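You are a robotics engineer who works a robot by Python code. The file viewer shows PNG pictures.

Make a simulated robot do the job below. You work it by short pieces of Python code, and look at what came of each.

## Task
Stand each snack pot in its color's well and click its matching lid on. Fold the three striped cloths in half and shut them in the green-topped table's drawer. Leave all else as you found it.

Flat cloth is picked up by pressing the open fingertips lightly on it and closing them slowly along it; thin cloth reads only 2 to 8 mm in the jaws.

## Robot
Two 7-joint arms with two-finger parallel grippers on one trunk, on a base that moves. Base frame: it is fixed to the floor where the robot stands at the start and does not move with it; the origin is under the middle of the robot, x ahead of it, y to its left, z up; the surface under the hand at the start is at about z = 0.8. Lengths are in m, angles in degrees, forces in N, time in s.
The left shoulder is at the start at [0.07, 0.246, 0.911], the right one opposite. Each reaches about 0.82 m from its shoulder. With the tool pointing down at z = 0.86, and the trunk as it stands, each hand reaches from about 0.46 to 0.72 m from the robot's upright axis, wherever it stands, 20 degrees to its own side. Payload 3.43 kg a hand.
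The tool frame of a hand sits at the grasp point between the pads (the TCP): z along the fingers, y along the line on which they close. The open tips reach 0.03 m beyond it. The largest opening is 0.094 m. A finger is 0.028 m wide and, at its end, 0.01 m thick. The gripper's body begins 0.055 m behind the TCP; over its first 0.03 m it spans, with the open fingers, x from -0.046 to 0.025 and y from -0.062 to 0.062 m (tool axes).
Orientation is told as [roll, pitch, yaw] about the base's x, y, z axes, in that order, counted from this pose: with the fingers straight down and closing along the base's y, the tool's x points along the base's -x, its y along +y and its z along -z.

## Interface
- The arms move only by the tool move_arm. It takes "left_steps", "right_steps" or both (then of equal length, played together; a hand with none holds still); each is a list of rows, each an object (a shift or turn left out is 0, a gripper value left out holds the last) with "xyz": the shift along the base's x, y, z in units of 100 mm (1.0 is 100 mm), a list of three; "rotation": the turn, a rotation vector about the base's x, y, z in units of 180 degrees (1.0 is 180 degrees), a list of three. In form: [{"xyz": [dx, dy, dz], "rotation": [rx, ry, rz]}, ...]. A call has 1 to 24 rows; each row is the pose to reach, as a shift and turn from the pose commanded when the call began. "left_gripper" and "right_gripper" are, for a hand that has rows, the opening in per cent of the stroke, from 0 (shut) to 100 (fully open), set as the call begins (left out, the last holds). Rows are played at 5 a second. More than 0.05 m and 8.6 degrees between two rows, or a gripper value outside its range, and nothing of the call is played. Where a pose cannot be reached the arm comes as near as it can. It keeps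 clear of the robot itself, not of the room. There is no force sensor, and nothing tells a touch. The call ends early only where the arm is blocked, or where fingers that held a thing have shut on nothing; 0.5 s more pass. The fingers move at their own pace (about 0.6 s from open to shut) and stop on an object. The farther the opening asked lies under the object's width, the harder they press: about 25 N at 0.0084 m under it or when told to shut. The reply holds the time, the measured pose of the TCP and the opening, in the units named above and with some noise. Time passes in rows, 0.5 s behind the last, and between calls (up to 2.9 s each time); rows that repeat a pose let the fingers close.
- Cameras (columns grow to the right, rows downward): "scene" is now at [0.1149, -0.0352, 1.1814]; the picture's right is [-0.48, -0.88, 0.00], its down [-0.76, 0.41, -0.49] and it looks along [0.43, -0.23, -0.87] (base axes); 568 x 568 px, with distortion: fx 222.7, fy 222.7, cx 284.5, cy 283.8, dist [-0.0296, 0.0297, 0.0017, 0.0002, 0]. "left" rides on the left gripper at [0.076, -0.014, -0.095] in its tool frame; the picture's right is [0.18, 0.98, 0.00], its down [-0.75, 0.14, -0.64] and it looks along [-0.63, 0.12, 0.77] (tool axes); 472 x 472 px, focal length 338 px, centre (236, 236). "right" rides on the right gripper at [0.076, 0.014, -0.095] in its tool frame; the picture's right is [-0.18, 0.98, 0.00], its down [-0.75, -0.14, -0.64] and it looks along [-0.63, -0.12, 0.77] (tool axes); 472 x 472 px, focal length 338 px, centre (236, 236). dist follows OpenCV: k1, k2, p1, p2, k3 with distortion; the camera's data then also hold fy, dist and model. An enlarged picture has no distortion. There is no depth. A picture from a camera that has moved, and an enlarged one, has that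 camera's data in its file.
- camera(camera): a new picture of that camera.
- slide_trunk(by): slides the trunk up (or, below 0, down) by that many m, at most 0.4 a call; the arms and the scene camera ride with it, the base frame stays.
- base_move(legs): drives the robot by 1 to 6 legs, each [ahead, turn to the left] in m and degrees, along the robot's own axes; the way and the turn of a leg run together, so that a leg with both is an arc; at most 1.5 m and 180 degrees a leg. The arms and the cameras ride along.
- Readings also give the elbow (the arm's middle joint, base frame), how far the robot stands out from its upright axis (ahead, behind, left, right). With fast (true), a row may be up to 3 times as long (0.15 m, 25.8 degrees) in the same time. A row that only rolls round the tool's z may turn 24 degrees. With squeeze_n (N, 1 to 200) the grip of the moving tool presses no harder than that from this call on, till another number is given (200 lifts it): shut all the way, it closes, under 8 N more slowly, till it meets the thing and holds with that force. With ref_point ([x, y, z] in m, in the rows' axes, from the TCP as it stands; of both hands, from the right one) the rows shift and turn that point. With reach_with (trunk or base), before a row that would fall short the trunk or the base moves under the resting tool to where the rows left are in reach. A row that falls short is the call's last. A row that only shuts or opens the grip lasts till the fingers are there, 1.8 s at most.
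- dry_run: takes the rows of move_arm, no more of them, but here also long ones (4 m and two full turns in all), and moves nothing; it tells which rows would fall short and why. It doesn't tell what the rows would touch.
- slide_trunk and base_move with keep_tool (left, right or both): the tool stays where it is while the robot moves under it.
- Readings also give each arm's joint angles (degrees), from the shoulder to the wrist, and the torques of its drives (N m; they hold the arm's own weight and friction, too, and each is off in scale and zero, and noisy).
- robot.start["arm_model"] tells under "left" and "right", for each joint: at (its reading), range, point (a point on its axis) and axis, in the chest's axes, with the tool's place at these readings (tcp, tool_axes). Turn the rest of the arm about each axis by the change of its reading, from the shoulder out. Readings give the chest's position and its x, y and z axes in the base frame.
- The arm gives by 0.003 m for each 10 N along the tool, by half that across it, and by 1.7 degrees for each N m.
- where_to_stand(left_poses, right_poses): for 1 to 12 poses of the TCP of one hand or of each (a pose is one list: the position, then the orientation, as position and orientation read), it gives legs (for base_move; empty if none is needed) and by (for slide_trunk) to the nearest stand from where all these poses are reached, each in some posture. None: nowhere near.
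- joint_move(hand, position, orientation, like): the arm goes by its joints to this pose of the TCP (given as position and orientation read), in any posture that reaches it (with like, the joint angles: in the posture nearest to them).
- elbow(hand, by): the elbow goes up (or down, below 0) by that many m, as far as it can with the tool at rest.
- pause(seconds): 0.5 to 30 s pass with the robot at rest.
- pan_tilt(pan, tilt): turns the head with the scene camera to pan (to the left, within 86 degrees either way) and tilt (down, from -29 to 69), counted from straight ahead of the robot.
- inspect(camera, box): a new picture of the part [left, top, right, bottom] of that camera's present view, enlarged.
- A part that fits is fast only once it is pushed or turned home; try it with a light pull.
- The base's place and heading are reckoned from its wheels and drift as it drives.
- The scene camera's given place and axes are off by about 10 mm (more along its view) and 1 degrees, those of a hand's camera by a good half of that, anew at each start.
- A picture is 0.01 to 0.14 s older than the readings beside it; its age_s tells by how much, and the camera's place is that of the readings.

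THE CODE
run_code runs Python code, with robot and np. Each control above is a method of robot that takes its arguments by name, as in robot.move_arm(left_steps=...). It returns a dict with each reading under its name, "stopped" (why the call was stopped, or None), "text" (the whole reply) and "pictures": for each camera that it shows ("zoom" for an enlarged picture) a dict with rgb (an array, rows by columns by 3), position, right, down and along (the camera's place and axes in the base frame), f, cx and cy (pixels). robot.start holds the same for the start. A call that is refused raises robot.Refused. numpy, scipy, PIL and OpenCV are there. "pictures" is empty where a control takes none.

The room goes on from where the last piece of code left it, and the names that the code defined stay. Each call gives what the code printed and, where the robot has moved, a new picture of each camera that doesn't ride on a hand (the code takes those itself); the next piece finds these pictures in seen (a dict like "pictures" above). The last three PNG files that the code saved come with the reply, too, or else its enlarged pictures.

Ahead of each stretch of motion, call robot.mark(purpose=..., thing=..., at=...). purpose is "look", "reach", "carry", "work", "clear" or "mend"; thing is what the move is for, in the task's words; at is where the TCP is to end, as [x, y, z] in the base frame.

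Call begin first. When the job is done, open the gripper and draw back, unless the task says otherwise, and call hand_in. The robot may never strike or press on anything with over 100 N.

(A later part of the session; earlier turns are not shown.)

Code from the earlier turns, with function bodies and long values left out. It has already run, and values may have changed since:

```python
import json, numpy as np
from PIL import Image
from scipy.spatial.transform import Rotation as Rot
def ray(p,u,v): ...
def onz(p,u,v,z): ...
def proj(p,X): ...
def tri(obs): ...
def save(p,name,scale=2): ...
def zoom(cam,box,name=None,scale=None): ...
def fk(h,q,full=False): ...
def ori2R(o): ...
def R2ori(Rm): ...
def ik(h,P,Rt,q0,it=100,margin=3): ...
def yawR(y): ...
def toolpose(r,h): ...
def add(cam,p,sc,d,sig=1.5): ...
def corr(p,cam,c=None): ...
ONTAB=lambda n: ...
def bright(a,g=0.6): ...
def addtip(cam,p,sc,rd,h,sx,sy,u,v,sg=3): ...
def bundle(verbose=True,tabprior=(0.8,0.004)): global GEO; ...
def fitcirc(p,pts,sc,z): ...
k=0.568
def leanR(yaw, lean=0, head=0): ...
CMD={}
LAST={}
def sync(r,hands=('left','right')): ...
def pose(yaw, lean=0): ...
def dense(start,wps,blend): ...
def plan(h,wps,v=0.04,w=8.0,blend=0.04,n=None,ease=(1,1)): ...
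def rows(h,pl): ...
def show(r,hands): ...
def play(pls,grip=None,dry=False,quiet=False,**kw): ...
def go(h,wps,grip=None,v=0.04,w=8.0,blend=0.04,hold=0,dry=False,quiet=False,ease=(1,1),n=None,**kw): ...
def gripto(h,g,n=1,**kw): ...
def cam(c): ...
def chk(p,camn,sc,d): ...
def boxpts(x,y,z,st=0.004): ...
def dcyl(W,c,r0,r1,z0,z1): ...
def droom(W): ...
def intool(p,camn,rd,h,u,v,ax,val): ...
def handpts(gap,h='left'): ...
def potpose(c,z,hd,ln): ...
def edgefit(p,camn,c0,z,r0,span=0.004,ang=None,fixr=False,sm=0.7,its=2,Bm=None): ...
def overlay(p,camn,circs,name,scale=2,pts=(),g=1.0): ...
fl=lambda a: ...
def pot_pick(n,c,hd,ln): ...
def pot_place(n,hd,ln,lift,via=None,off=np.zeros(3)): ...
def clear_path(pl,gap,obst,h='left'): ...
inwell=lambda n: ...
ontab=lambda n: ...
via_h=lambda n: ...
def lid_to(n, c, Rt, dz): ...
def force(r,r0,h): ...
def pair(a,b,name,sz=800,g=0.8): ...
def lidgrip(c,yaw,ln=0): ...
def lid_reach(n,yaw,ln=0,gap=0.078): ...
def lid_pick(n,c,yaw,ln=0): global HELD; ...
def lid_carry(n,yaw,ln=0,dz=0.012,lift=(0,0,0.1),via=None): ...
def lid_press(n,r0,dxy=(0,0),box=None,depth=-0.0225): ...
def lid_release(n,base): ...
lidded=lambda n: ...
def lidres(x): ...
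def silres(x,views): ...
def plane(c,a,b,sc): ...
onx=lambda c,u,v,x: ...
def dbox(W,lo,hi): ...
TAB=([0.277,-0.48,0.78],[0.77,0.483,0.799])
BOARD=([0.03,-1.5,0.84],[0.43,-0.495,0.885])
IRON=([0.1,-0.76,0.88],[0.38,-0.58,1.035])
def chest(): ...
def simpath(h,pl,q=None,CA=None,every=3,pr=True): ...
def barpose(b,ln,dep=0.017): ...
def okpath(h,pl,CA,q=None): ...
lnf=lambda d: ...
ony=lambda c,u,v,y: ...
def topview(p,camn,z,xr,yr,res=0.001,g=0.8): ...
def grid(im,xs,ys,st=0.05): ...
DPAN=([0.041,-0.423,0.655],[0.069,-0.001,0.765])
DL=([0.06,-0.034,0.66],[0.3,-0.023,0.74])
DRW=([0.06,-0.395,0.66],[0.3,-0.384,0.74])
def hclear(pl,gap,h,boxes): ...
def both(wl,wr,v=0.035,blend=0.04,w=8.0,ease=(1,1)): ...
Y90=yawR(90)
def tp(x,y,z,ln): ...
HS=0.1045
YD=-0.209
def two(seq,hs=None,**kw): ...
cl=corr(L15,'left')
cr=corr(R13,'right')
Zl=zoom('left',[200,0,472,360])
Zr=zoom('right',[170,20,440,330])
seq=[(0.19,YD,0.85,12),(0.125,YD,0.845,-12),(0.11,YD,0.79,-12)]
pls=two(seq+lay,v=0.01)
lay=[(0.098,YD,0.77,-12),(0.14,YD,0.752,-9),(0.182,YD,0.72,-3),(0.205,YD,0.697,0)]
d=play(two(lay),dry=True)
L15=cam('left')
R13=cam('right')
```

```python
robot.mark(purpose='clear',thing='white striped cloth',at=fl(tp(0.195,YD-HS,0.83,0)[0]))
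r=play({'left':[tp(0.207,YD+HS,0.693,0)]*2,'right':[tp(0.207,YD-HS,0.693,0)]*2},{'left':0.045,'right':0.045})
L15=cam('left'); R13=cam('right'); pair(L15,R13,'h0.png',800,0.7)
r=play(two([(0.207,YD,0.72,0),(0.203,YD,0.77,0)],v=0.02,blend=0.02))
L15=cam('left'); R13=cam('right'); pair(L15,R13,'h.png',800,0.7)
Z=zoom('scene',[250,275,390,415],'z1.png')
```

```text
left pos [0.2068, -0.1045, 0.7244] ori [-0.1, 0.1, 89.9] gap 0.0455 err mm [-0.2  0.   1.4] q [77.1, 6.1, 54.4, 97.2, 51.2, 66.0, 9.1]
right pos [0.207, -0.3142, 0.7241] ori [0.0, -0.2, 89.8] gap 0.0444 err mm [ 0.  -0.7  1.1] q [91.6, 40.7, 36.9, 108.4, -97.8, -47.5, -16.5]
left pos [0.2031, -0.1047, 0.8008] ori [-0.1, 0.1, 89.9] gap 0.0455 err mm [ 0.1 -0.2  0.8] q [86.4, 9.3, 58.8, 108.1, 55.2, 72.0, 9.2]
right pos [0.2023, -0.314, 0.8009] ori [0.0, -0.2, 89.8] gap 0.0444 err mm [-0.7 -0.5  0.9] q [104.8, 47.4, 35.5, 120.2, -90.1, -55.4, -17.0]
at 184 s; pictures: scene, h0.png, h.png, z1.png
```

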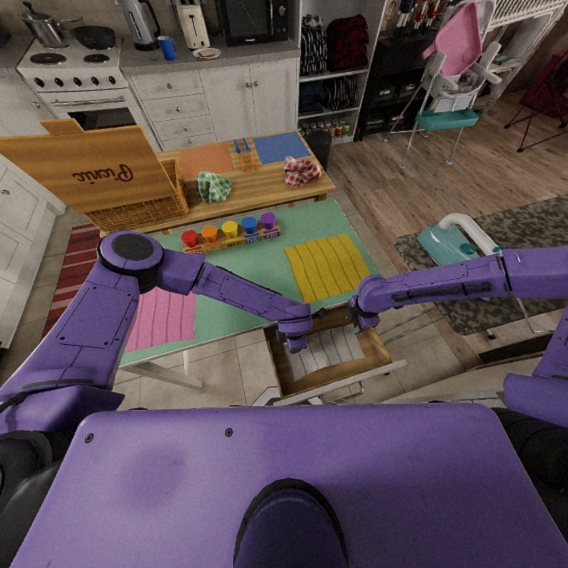

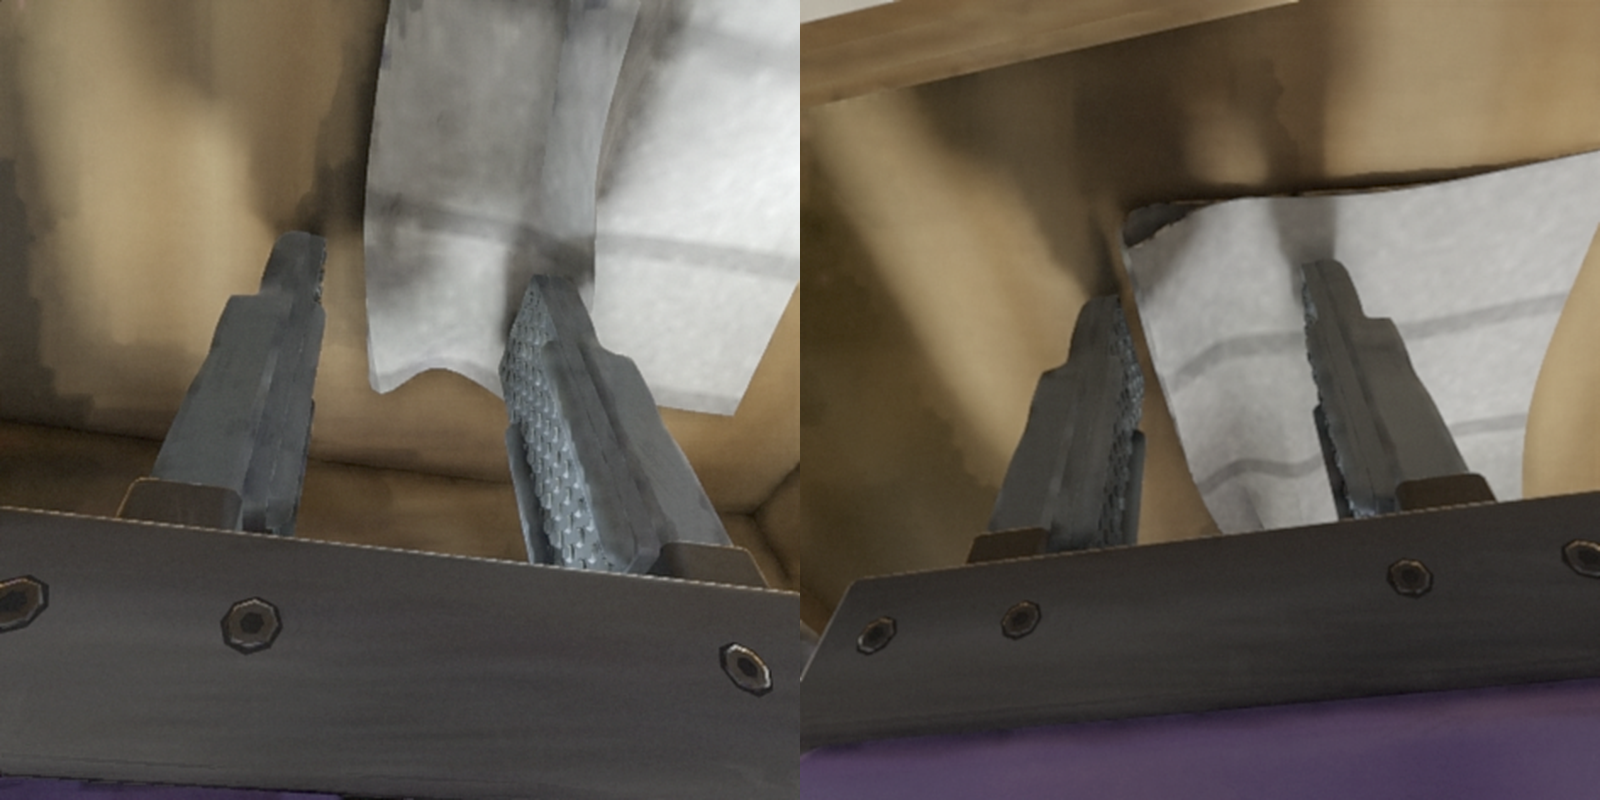

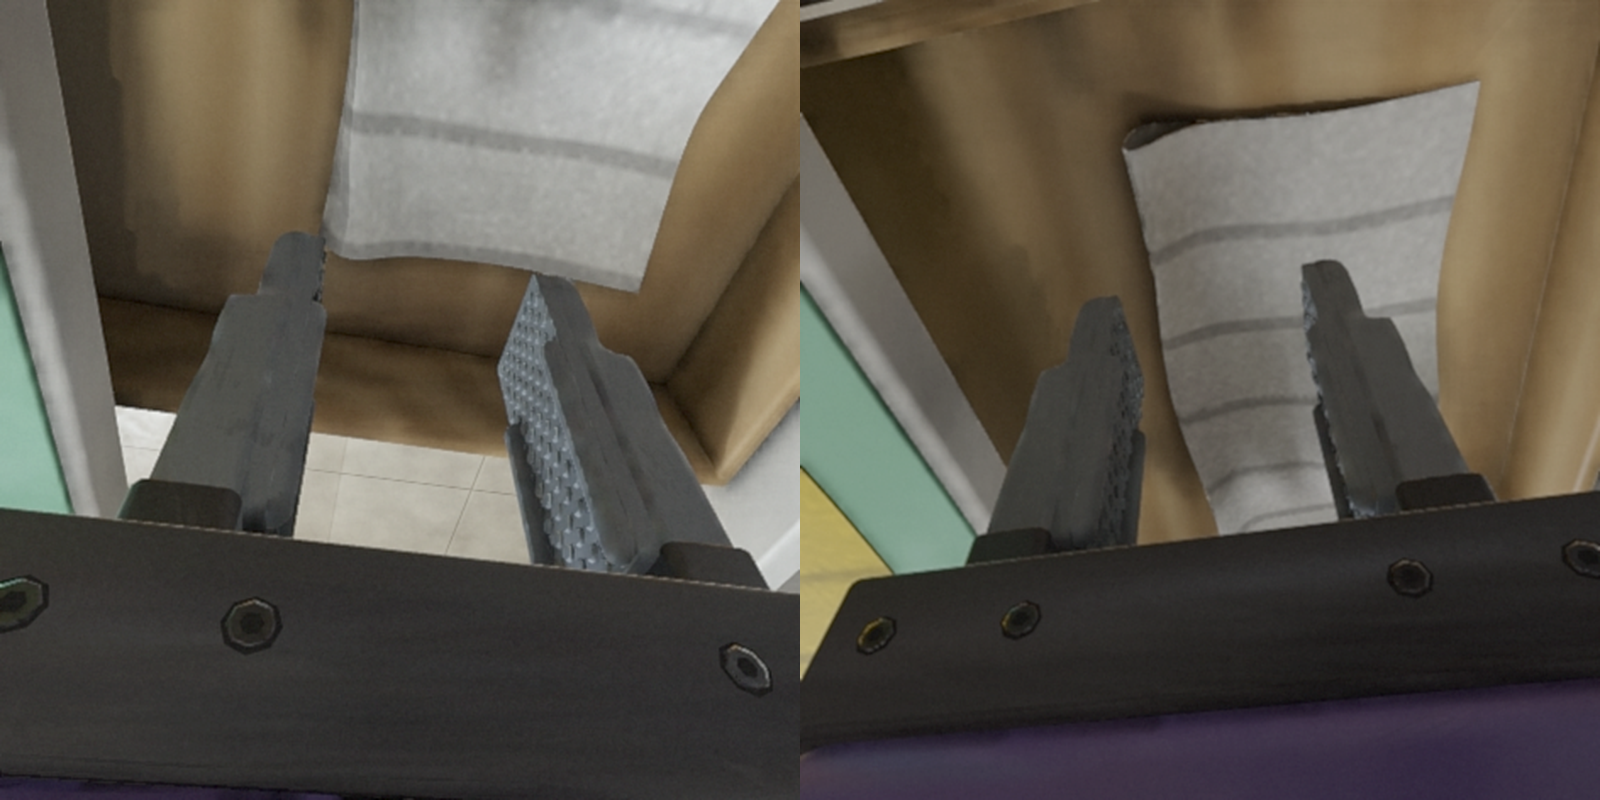

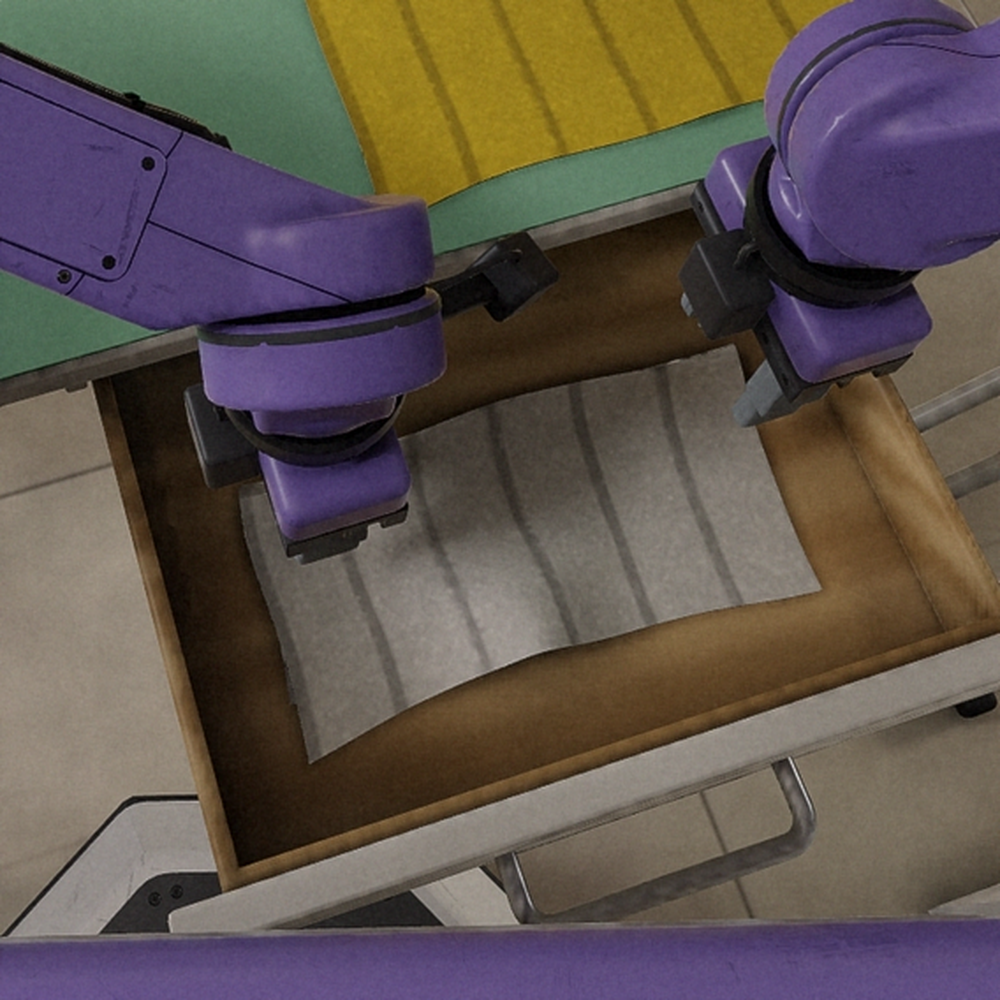

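```python
cl=corr(L15,'left'); cr=corr(R13,'right'); cs=corr(Z,'scene')
print('near L',tri([(cl,640*.59,292*.59),(cs,310*k,764*k)]),'near R',tri([(cr,679*.59,81*.59),(cs,821*k,591*k)]))
print('fold R',tri([(cr,324*.59,149*.59),(cs,734*k,345*k)]),'fold L',tri([(cl,326*.59,248*.59),(cs,239*k,490*k)]))
YL=np.array([0.4275,-0.207]); YR=np.array([0.429,-0.415])
pls=both([tp(0.21,-0.11,0.835,0),tp(0.40,-0.2,0.85,0),(np.r_[YL,0.85],Y90)],[tp(0.21,-0.318,0.835,0),tp(0.40,-0.408,0.85,0),(np.r_[YR,0.85],Y90)],v=0.038)
for h in pls: print(h,hclear(pls[h],0.045,h,[TAB,BOARD,IRON])); simpath(h,pls[h],pr=False)
print(hclear([(np.r_[YR,0.83],Y90)],0.045,'right',[BOARD]))
d=play({h:p+[(p[-1][0]-[0,0,0.024],Y90)] for h,p in pls.items()},dry=True)
if 'every row' in d['text']:
    robot.mark(purpose='reach',thing='yellow striped cloth',at=fl(np.r_[YR,0.828]))
    r=play(pls)
    Z9=zoom('scene',[250,285,390,425],'z1.png')
    im,xs,ys=topview(Z9,'scene',0.684,(0.04,0.30),(-0.42,0.0),0.0004); Image.fromarray(grid(im,xs,ys)).save('t.png')
    L15=cam('left'); R13=cam('right'); pair(L15,R13,'h.png',700,0.9)
```

```text
near L (array([ 0.1018, -0.0761,  0.6803]), array([0.0007, 0.0007])) near R (array([ 0.1041, -0.3371,  0.6791]), array([0.0007, 0.0007]))
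fold R (array([ 0.2257, -0.3436,  0.6997]), array([0.001, 0.001])) fold L (array([ 0.2291, -0.0798,  0.697 ]), array([0.0014, 0.0014]))
left [21, 184, 266]
arm clear tab/board/iron/ctr [162. 267. 316. 449.]
right [21, 45, 57]
arm clear tab/board/iron/ctr [162. 114. 104. 254.]
[25]
dry 11 rows: every row is in reach
left pos [0.4269, -0.2071, 0.8512] ori [0.0, 0.1, 89.9] gap 0.0455 err mm [-0.6 -0.1  1.2] q [84.4, -8.4, 66.3, 46.1, 78.6, 82.5, -44.9]
right pos [0.4287, -0.4153, 0.8514] ori [0.1, -0.3, 89.8] gap 0.0444 err mm [-0.3 -0.3  1.4] q [93.6, 28.5, 53.2, 60.4, -47.4, -72.8, -60.0]
at 186 s; pictures: scene, z1.png, t.png, h.png
```

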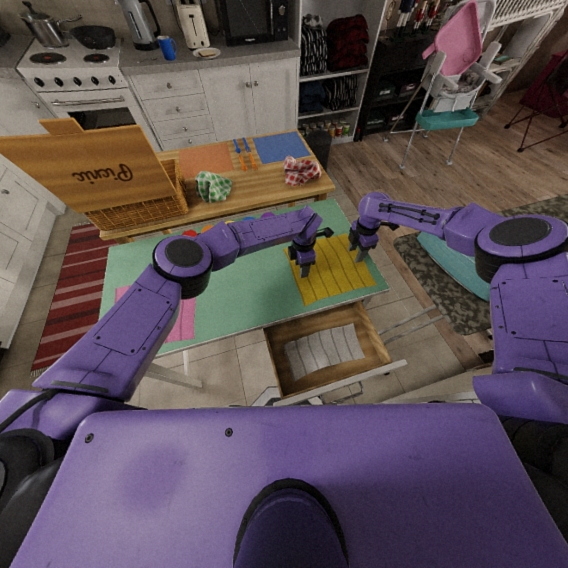

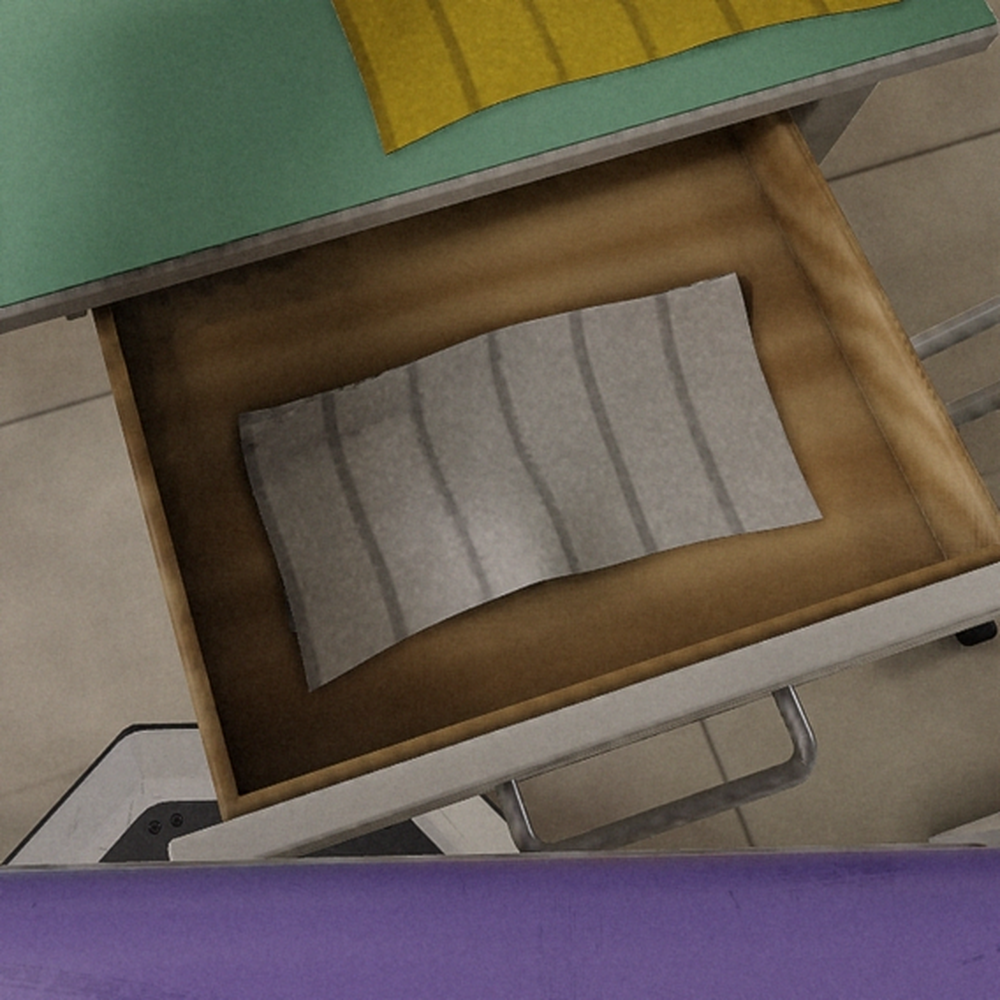

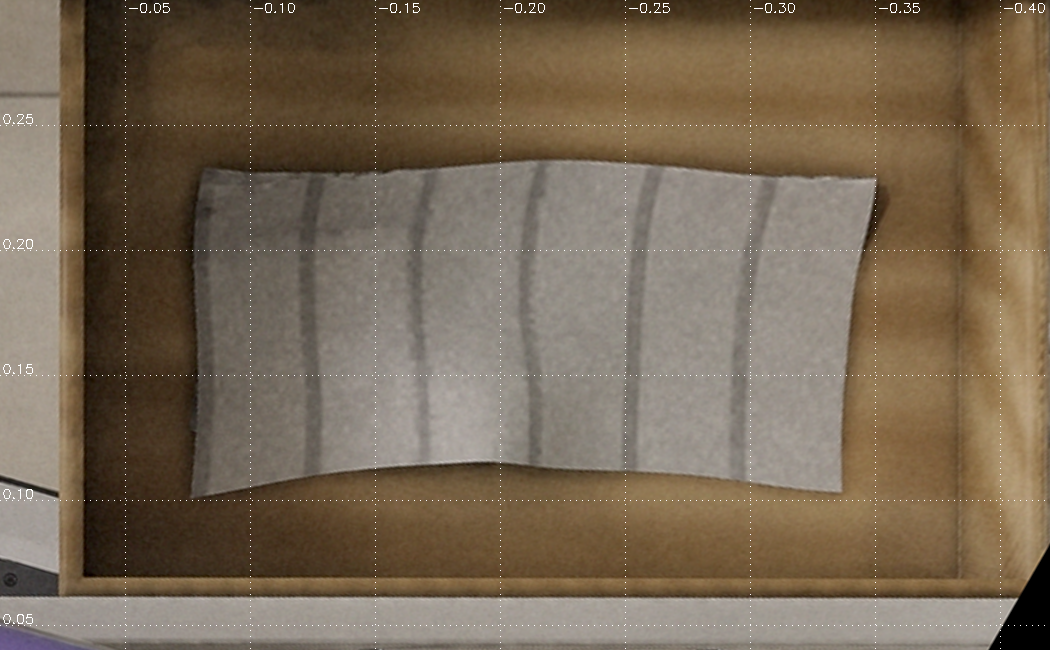

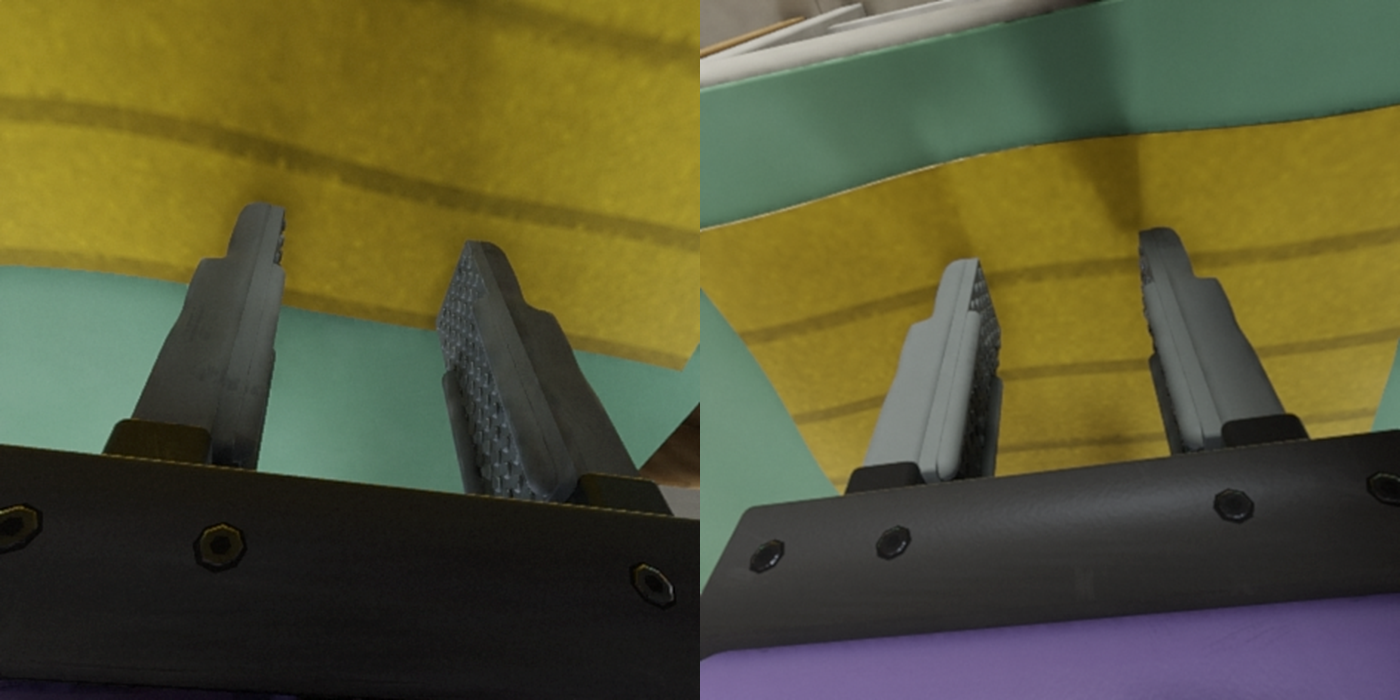

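```python
YL=np.array([0.4240,-0.207]); YR=np.array([0.4275,-0.415])
r0=dict(LAST)
r=play({'left':[(np.r_[YL,z],Y90) for z in(0.839,0.831,0.8277)],'right':[(np.r_[YR,z],Y90) for z in(0.839,0.831,0.8277)]})
print(force(r,r0,'left'),force(r,r0,'right'))
assert all(0.002<r[h+'_position'][2]-0.8277<0.006 for h in('left','right'))
robot.mark(purpose='work',thing='yellow striped cloth',at=fl(np.r_[YR,0.831]))
r=play({h:[CMD[h]] for h in('left','right')},{'left':0,'right':0},squeeze_n=7.5)
L15=cam('left'); R13=cam('right'); pair(L15,R13,'h.png',800,1)
Z=zoom('scene',[275,215,395,335],'z1.png')
```

```text
left pos [0.4236, -0.2072, 0.8313] ori [-0.2, 0.1, 89.9] gap 0.0454 err mm [-0.4 -0.2  3.6] q [81.8, -9.5, 65.7, 43.9, 78.1, 80.7, -44.6]
right pos [0.427, -0.4152, 0.8315] ori [0.0, -0.1, 89.8] gap 0.0444 err mm [-0.5 -0.2  3.8] q [91.2, 27.5, 52.7, 58.5, -48.1, -70.5, -61.3]
[-0.6  0.5 -5.2] [-4.9 -0.7 -1.9]
left pos [0.4229, -0.2075, 0.8315] ori [-0.2, 0.2, 89.8] gap 0.0027 err mm [-1.1 -0.5  3.8] q [81.8, -9.5, 65.7, 44.0, 78.1, 80.6, -44.6]
right pos [0.4269, -0.4144, 0.8315] ori [-0.2, -0.2, 89.8] gap 0.0027 err mm [-0.6  0.6  3.8] q [91.3, 27.5, 52.5, 58.7, -48.1, -70.1, -61.3]
at 191 s; pictures: scene, h.png, z1.png
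```

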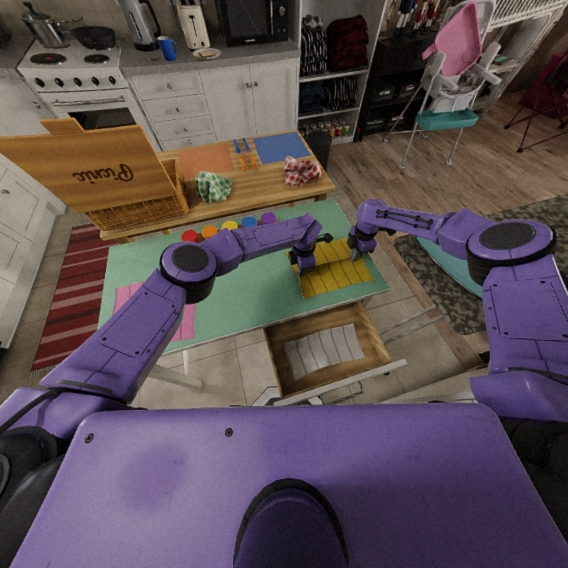

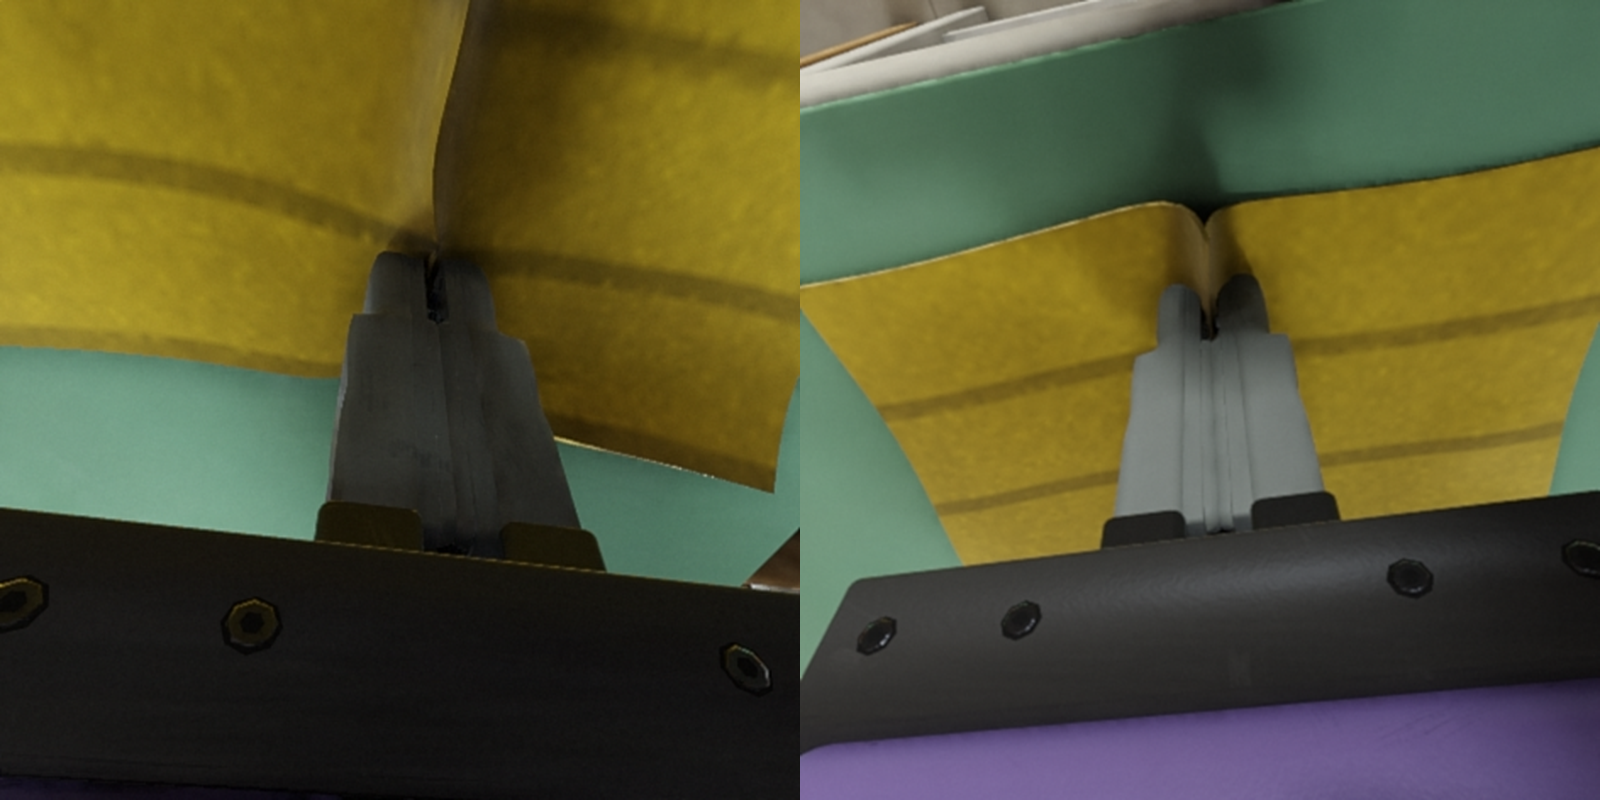

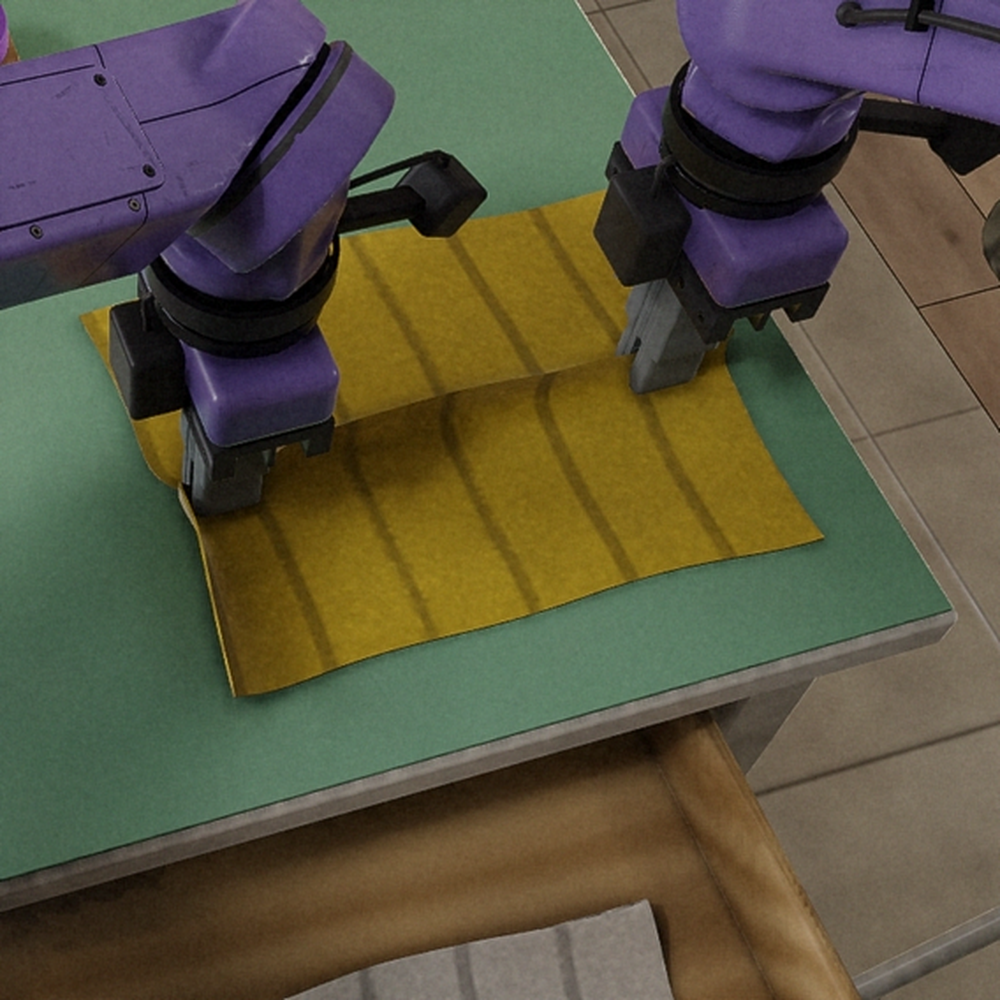

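```python
HS=0.104
pl1=both([(np.r_[YL,0.91],Y90),tp(0.405,-0.311+HS,0.935,0),tp(0.25,YD+HS,0.925,-2),tp(0.14,YD+HS,0.865,-10),tp(0.122,YD+HS,0.805,-12)],
         [(np.r_[YR,0.91],Y90),tp(0.405,-0.311-HS,0.935,0),tp(0.25,YD-HS,0.925,-2),tp(0.14,YD-HS,0.865,-10),tp(0.122,YD-HS,0.805,-12)],v=0.028,blend=0.04)
print([round(float(np.linalg.norm(a[0]-b[0])),4) for a,b in zip(pl1['left'],pl1['right'])])
d=play(pl1,dry=True); assert 'every row' in d['text']
robot.mark(purpose='carry',thing='yellow striped cloth',at=fl(tp(0.228,YD-HS,0.72,0)[0]))
r=play(pl1,{'left':0,'right':0},squeeze_n=25)
L15=cam('left'); R13=cam('right'); pair(L15,R13,'h.png',800,0.7)
Z=zoom('scene',[250,285,390,425],'z1.png')
```

```text
[0.208, 0.208, 0.208, 0.208, 0.208, 0.2084, 0.2085, 0.2085, 0.2084, 0.2084, 0.2083, 0.2082, 0.2081, 0.208, 0.208, 0.208, 0.208, 0.208, 0.208, 0.208]
dry 20 rows: every row is in reach
left pos [0.1275, -0.1056, 0.8359] ori [11.8, 0.2, 90.0] gap 0.0027 err mm [-0.7 -0.6  1.6] q [85.2, 9.7, 64.2, 114.8, 64.4, 72.6, 10.0]
right pos [0.1273, -0.3132, 0.8351] ori [11.8, -0.1, 89.8] gap 0.0024 err mm [-0.9 -0.2  0.8] q [112.1, 54.7, 31.8, 130.5, -77.0, -68.5, -18.1]
at 196 s; pictures: scene, h.png, z1.png
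```

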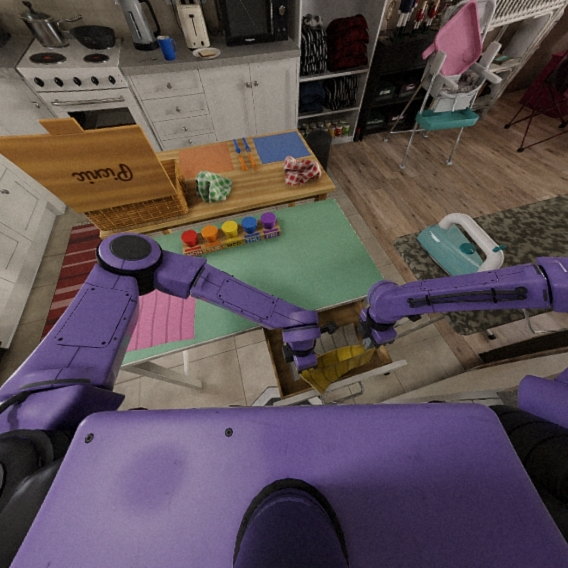

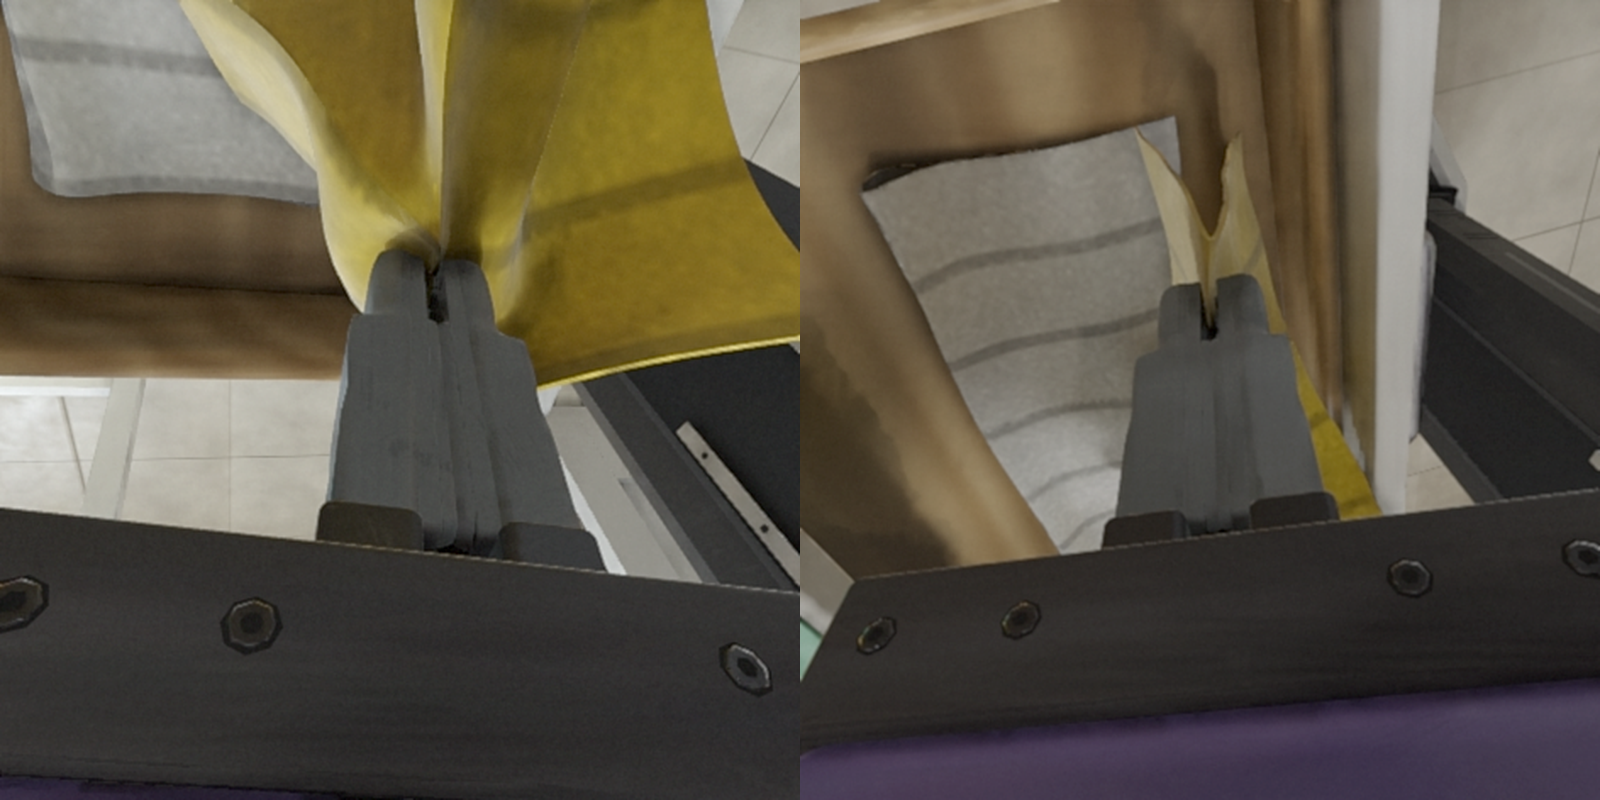

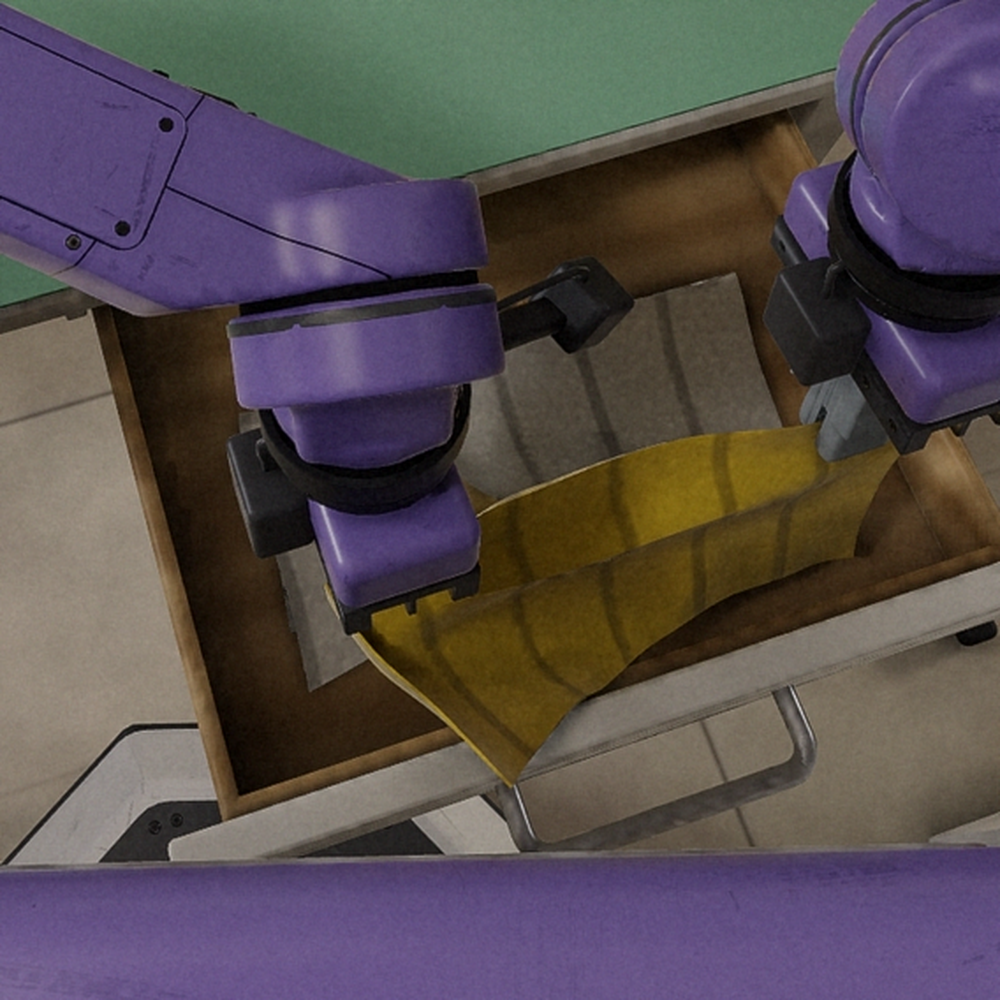

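```python
Zl=zoom('left',[60,0,360,300]); Zs=zoom('scene',[295,335,355,395]); pair(Zl,Zs,'h.png',900,0.8)
cl=corr(L15,'left'); cr=corr(R13,'right'); cs=corr(Z,'scene')
for z in(0.70,0.71,0.72): print(z,'flute',onz(cl,180*.59,0,z).round(3),onz(cl,240*.59,100*.59,z).round(3),onz(cl,318*.59,165*.59,z).round(3),'scene',onz(cs,470*k,487*k,z).round(3),'R far',onz(cr,336*.59,128*.59,z).round(3),'R near',onz(cr,440*.59,131*.59,z).round(3))
```

```text
0.7 flute [ 0.18  -0.143  0.7  ] [ 0.163 -0.118  0.7  ] [ 0.135 -0.099  0.7  ] scene [ 0.163 -0.176  0.7  ] R far [ 0.123 -0.341  0.7  ] R near [ 0.084 -0.33   0.7  ]
0.71 flute [ 0.18  -0.145  0.71 ] [ 0.163 -0.12   0.71 ] [ 0.136 -0.103  0.71 ] scene [ 0.161 -0.175  0.71 ] R far [ 0.124 -0.343  0.71 ] R near [ 0.086 -0.333  0.71 ]
0.72 flute [ 0.179 -0.146  0.72 ] [ 0.163 -0.123  0.72 ] [ 0.137 -0.106  0.72 ] scene [ 0.159 -0.173  0.72 ] R far [ 0.124 -0.346  0.72 ] R near [ 0.088 -0.336  0.72 ]
at 197 s; pictures: h.png
```

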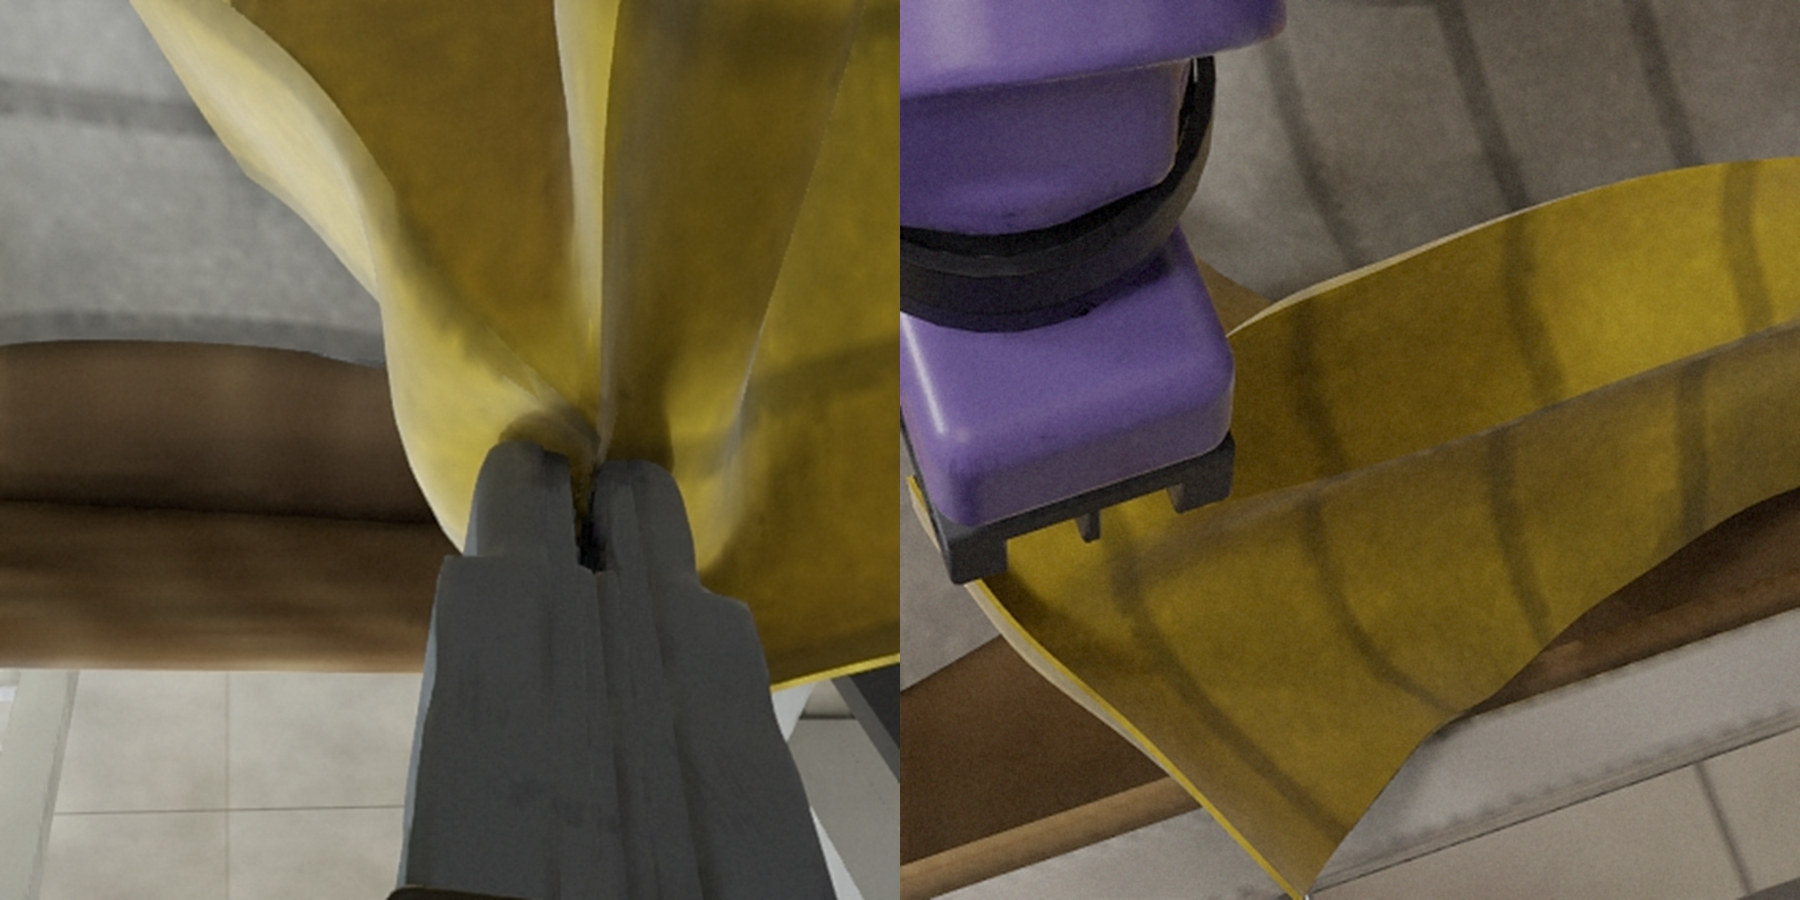

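```python
def tpr(x,y,z,ln,roll):
    Rt=Rot.from_rotvec([np.radians(roll),0,0]).as_matrix()@leanR(90,ln,0)
    Rv=leanR(90,ln,0); piv=np.array([x,y,z])-0.008*Rv[:,2]
    return piv-0.022*Rt[:,2],Rt
print(tpr(0,0,0,0,20)[1][:,2])
robot.mark(purpose='work',thing='yellow striped cloth',at=fl(tpr(0.118,YD+HS+0.002,0.803,-12,20)[0]))
pls=both([tpr(0.118,YD+HS+0.002,0.803,-12,20)],[tp(0.118,YD-HS,0.803,-12)],w=6)
d=play(pls,dry=True); assert 'every row' in d['text']
r=play(pls)
L15=cam('left'); R13=cam('right'); pair(L15,R13,'h.png',800,0.7)
Z=zoom('scene',[250,285,390,425],'z1.png')
```

```text
[ 0.      0.342  -0.9397]
dry 5 rows: every row is in reach
left pos [0.1239, -0.1123, 0.8334] ori [11.7, -19.6, 90.3] gap 0.0026 err mm [-0.3 -1.9  2.4] q [86.5, -4.7, 62.7, 99.0, 76.1, 89.8, 0.5]
right pos [0.1236, -0.3119, 0.8335] ori [11.8, -0.3, 89.7] gap 0.0024 err mm [-0.6  1.1  1.2] q [111.9, 55.0, 31.4, 130.9, -77.8, -68.1, -17.8]
at 199 s; pictures: scene, h.png, z1.png
```

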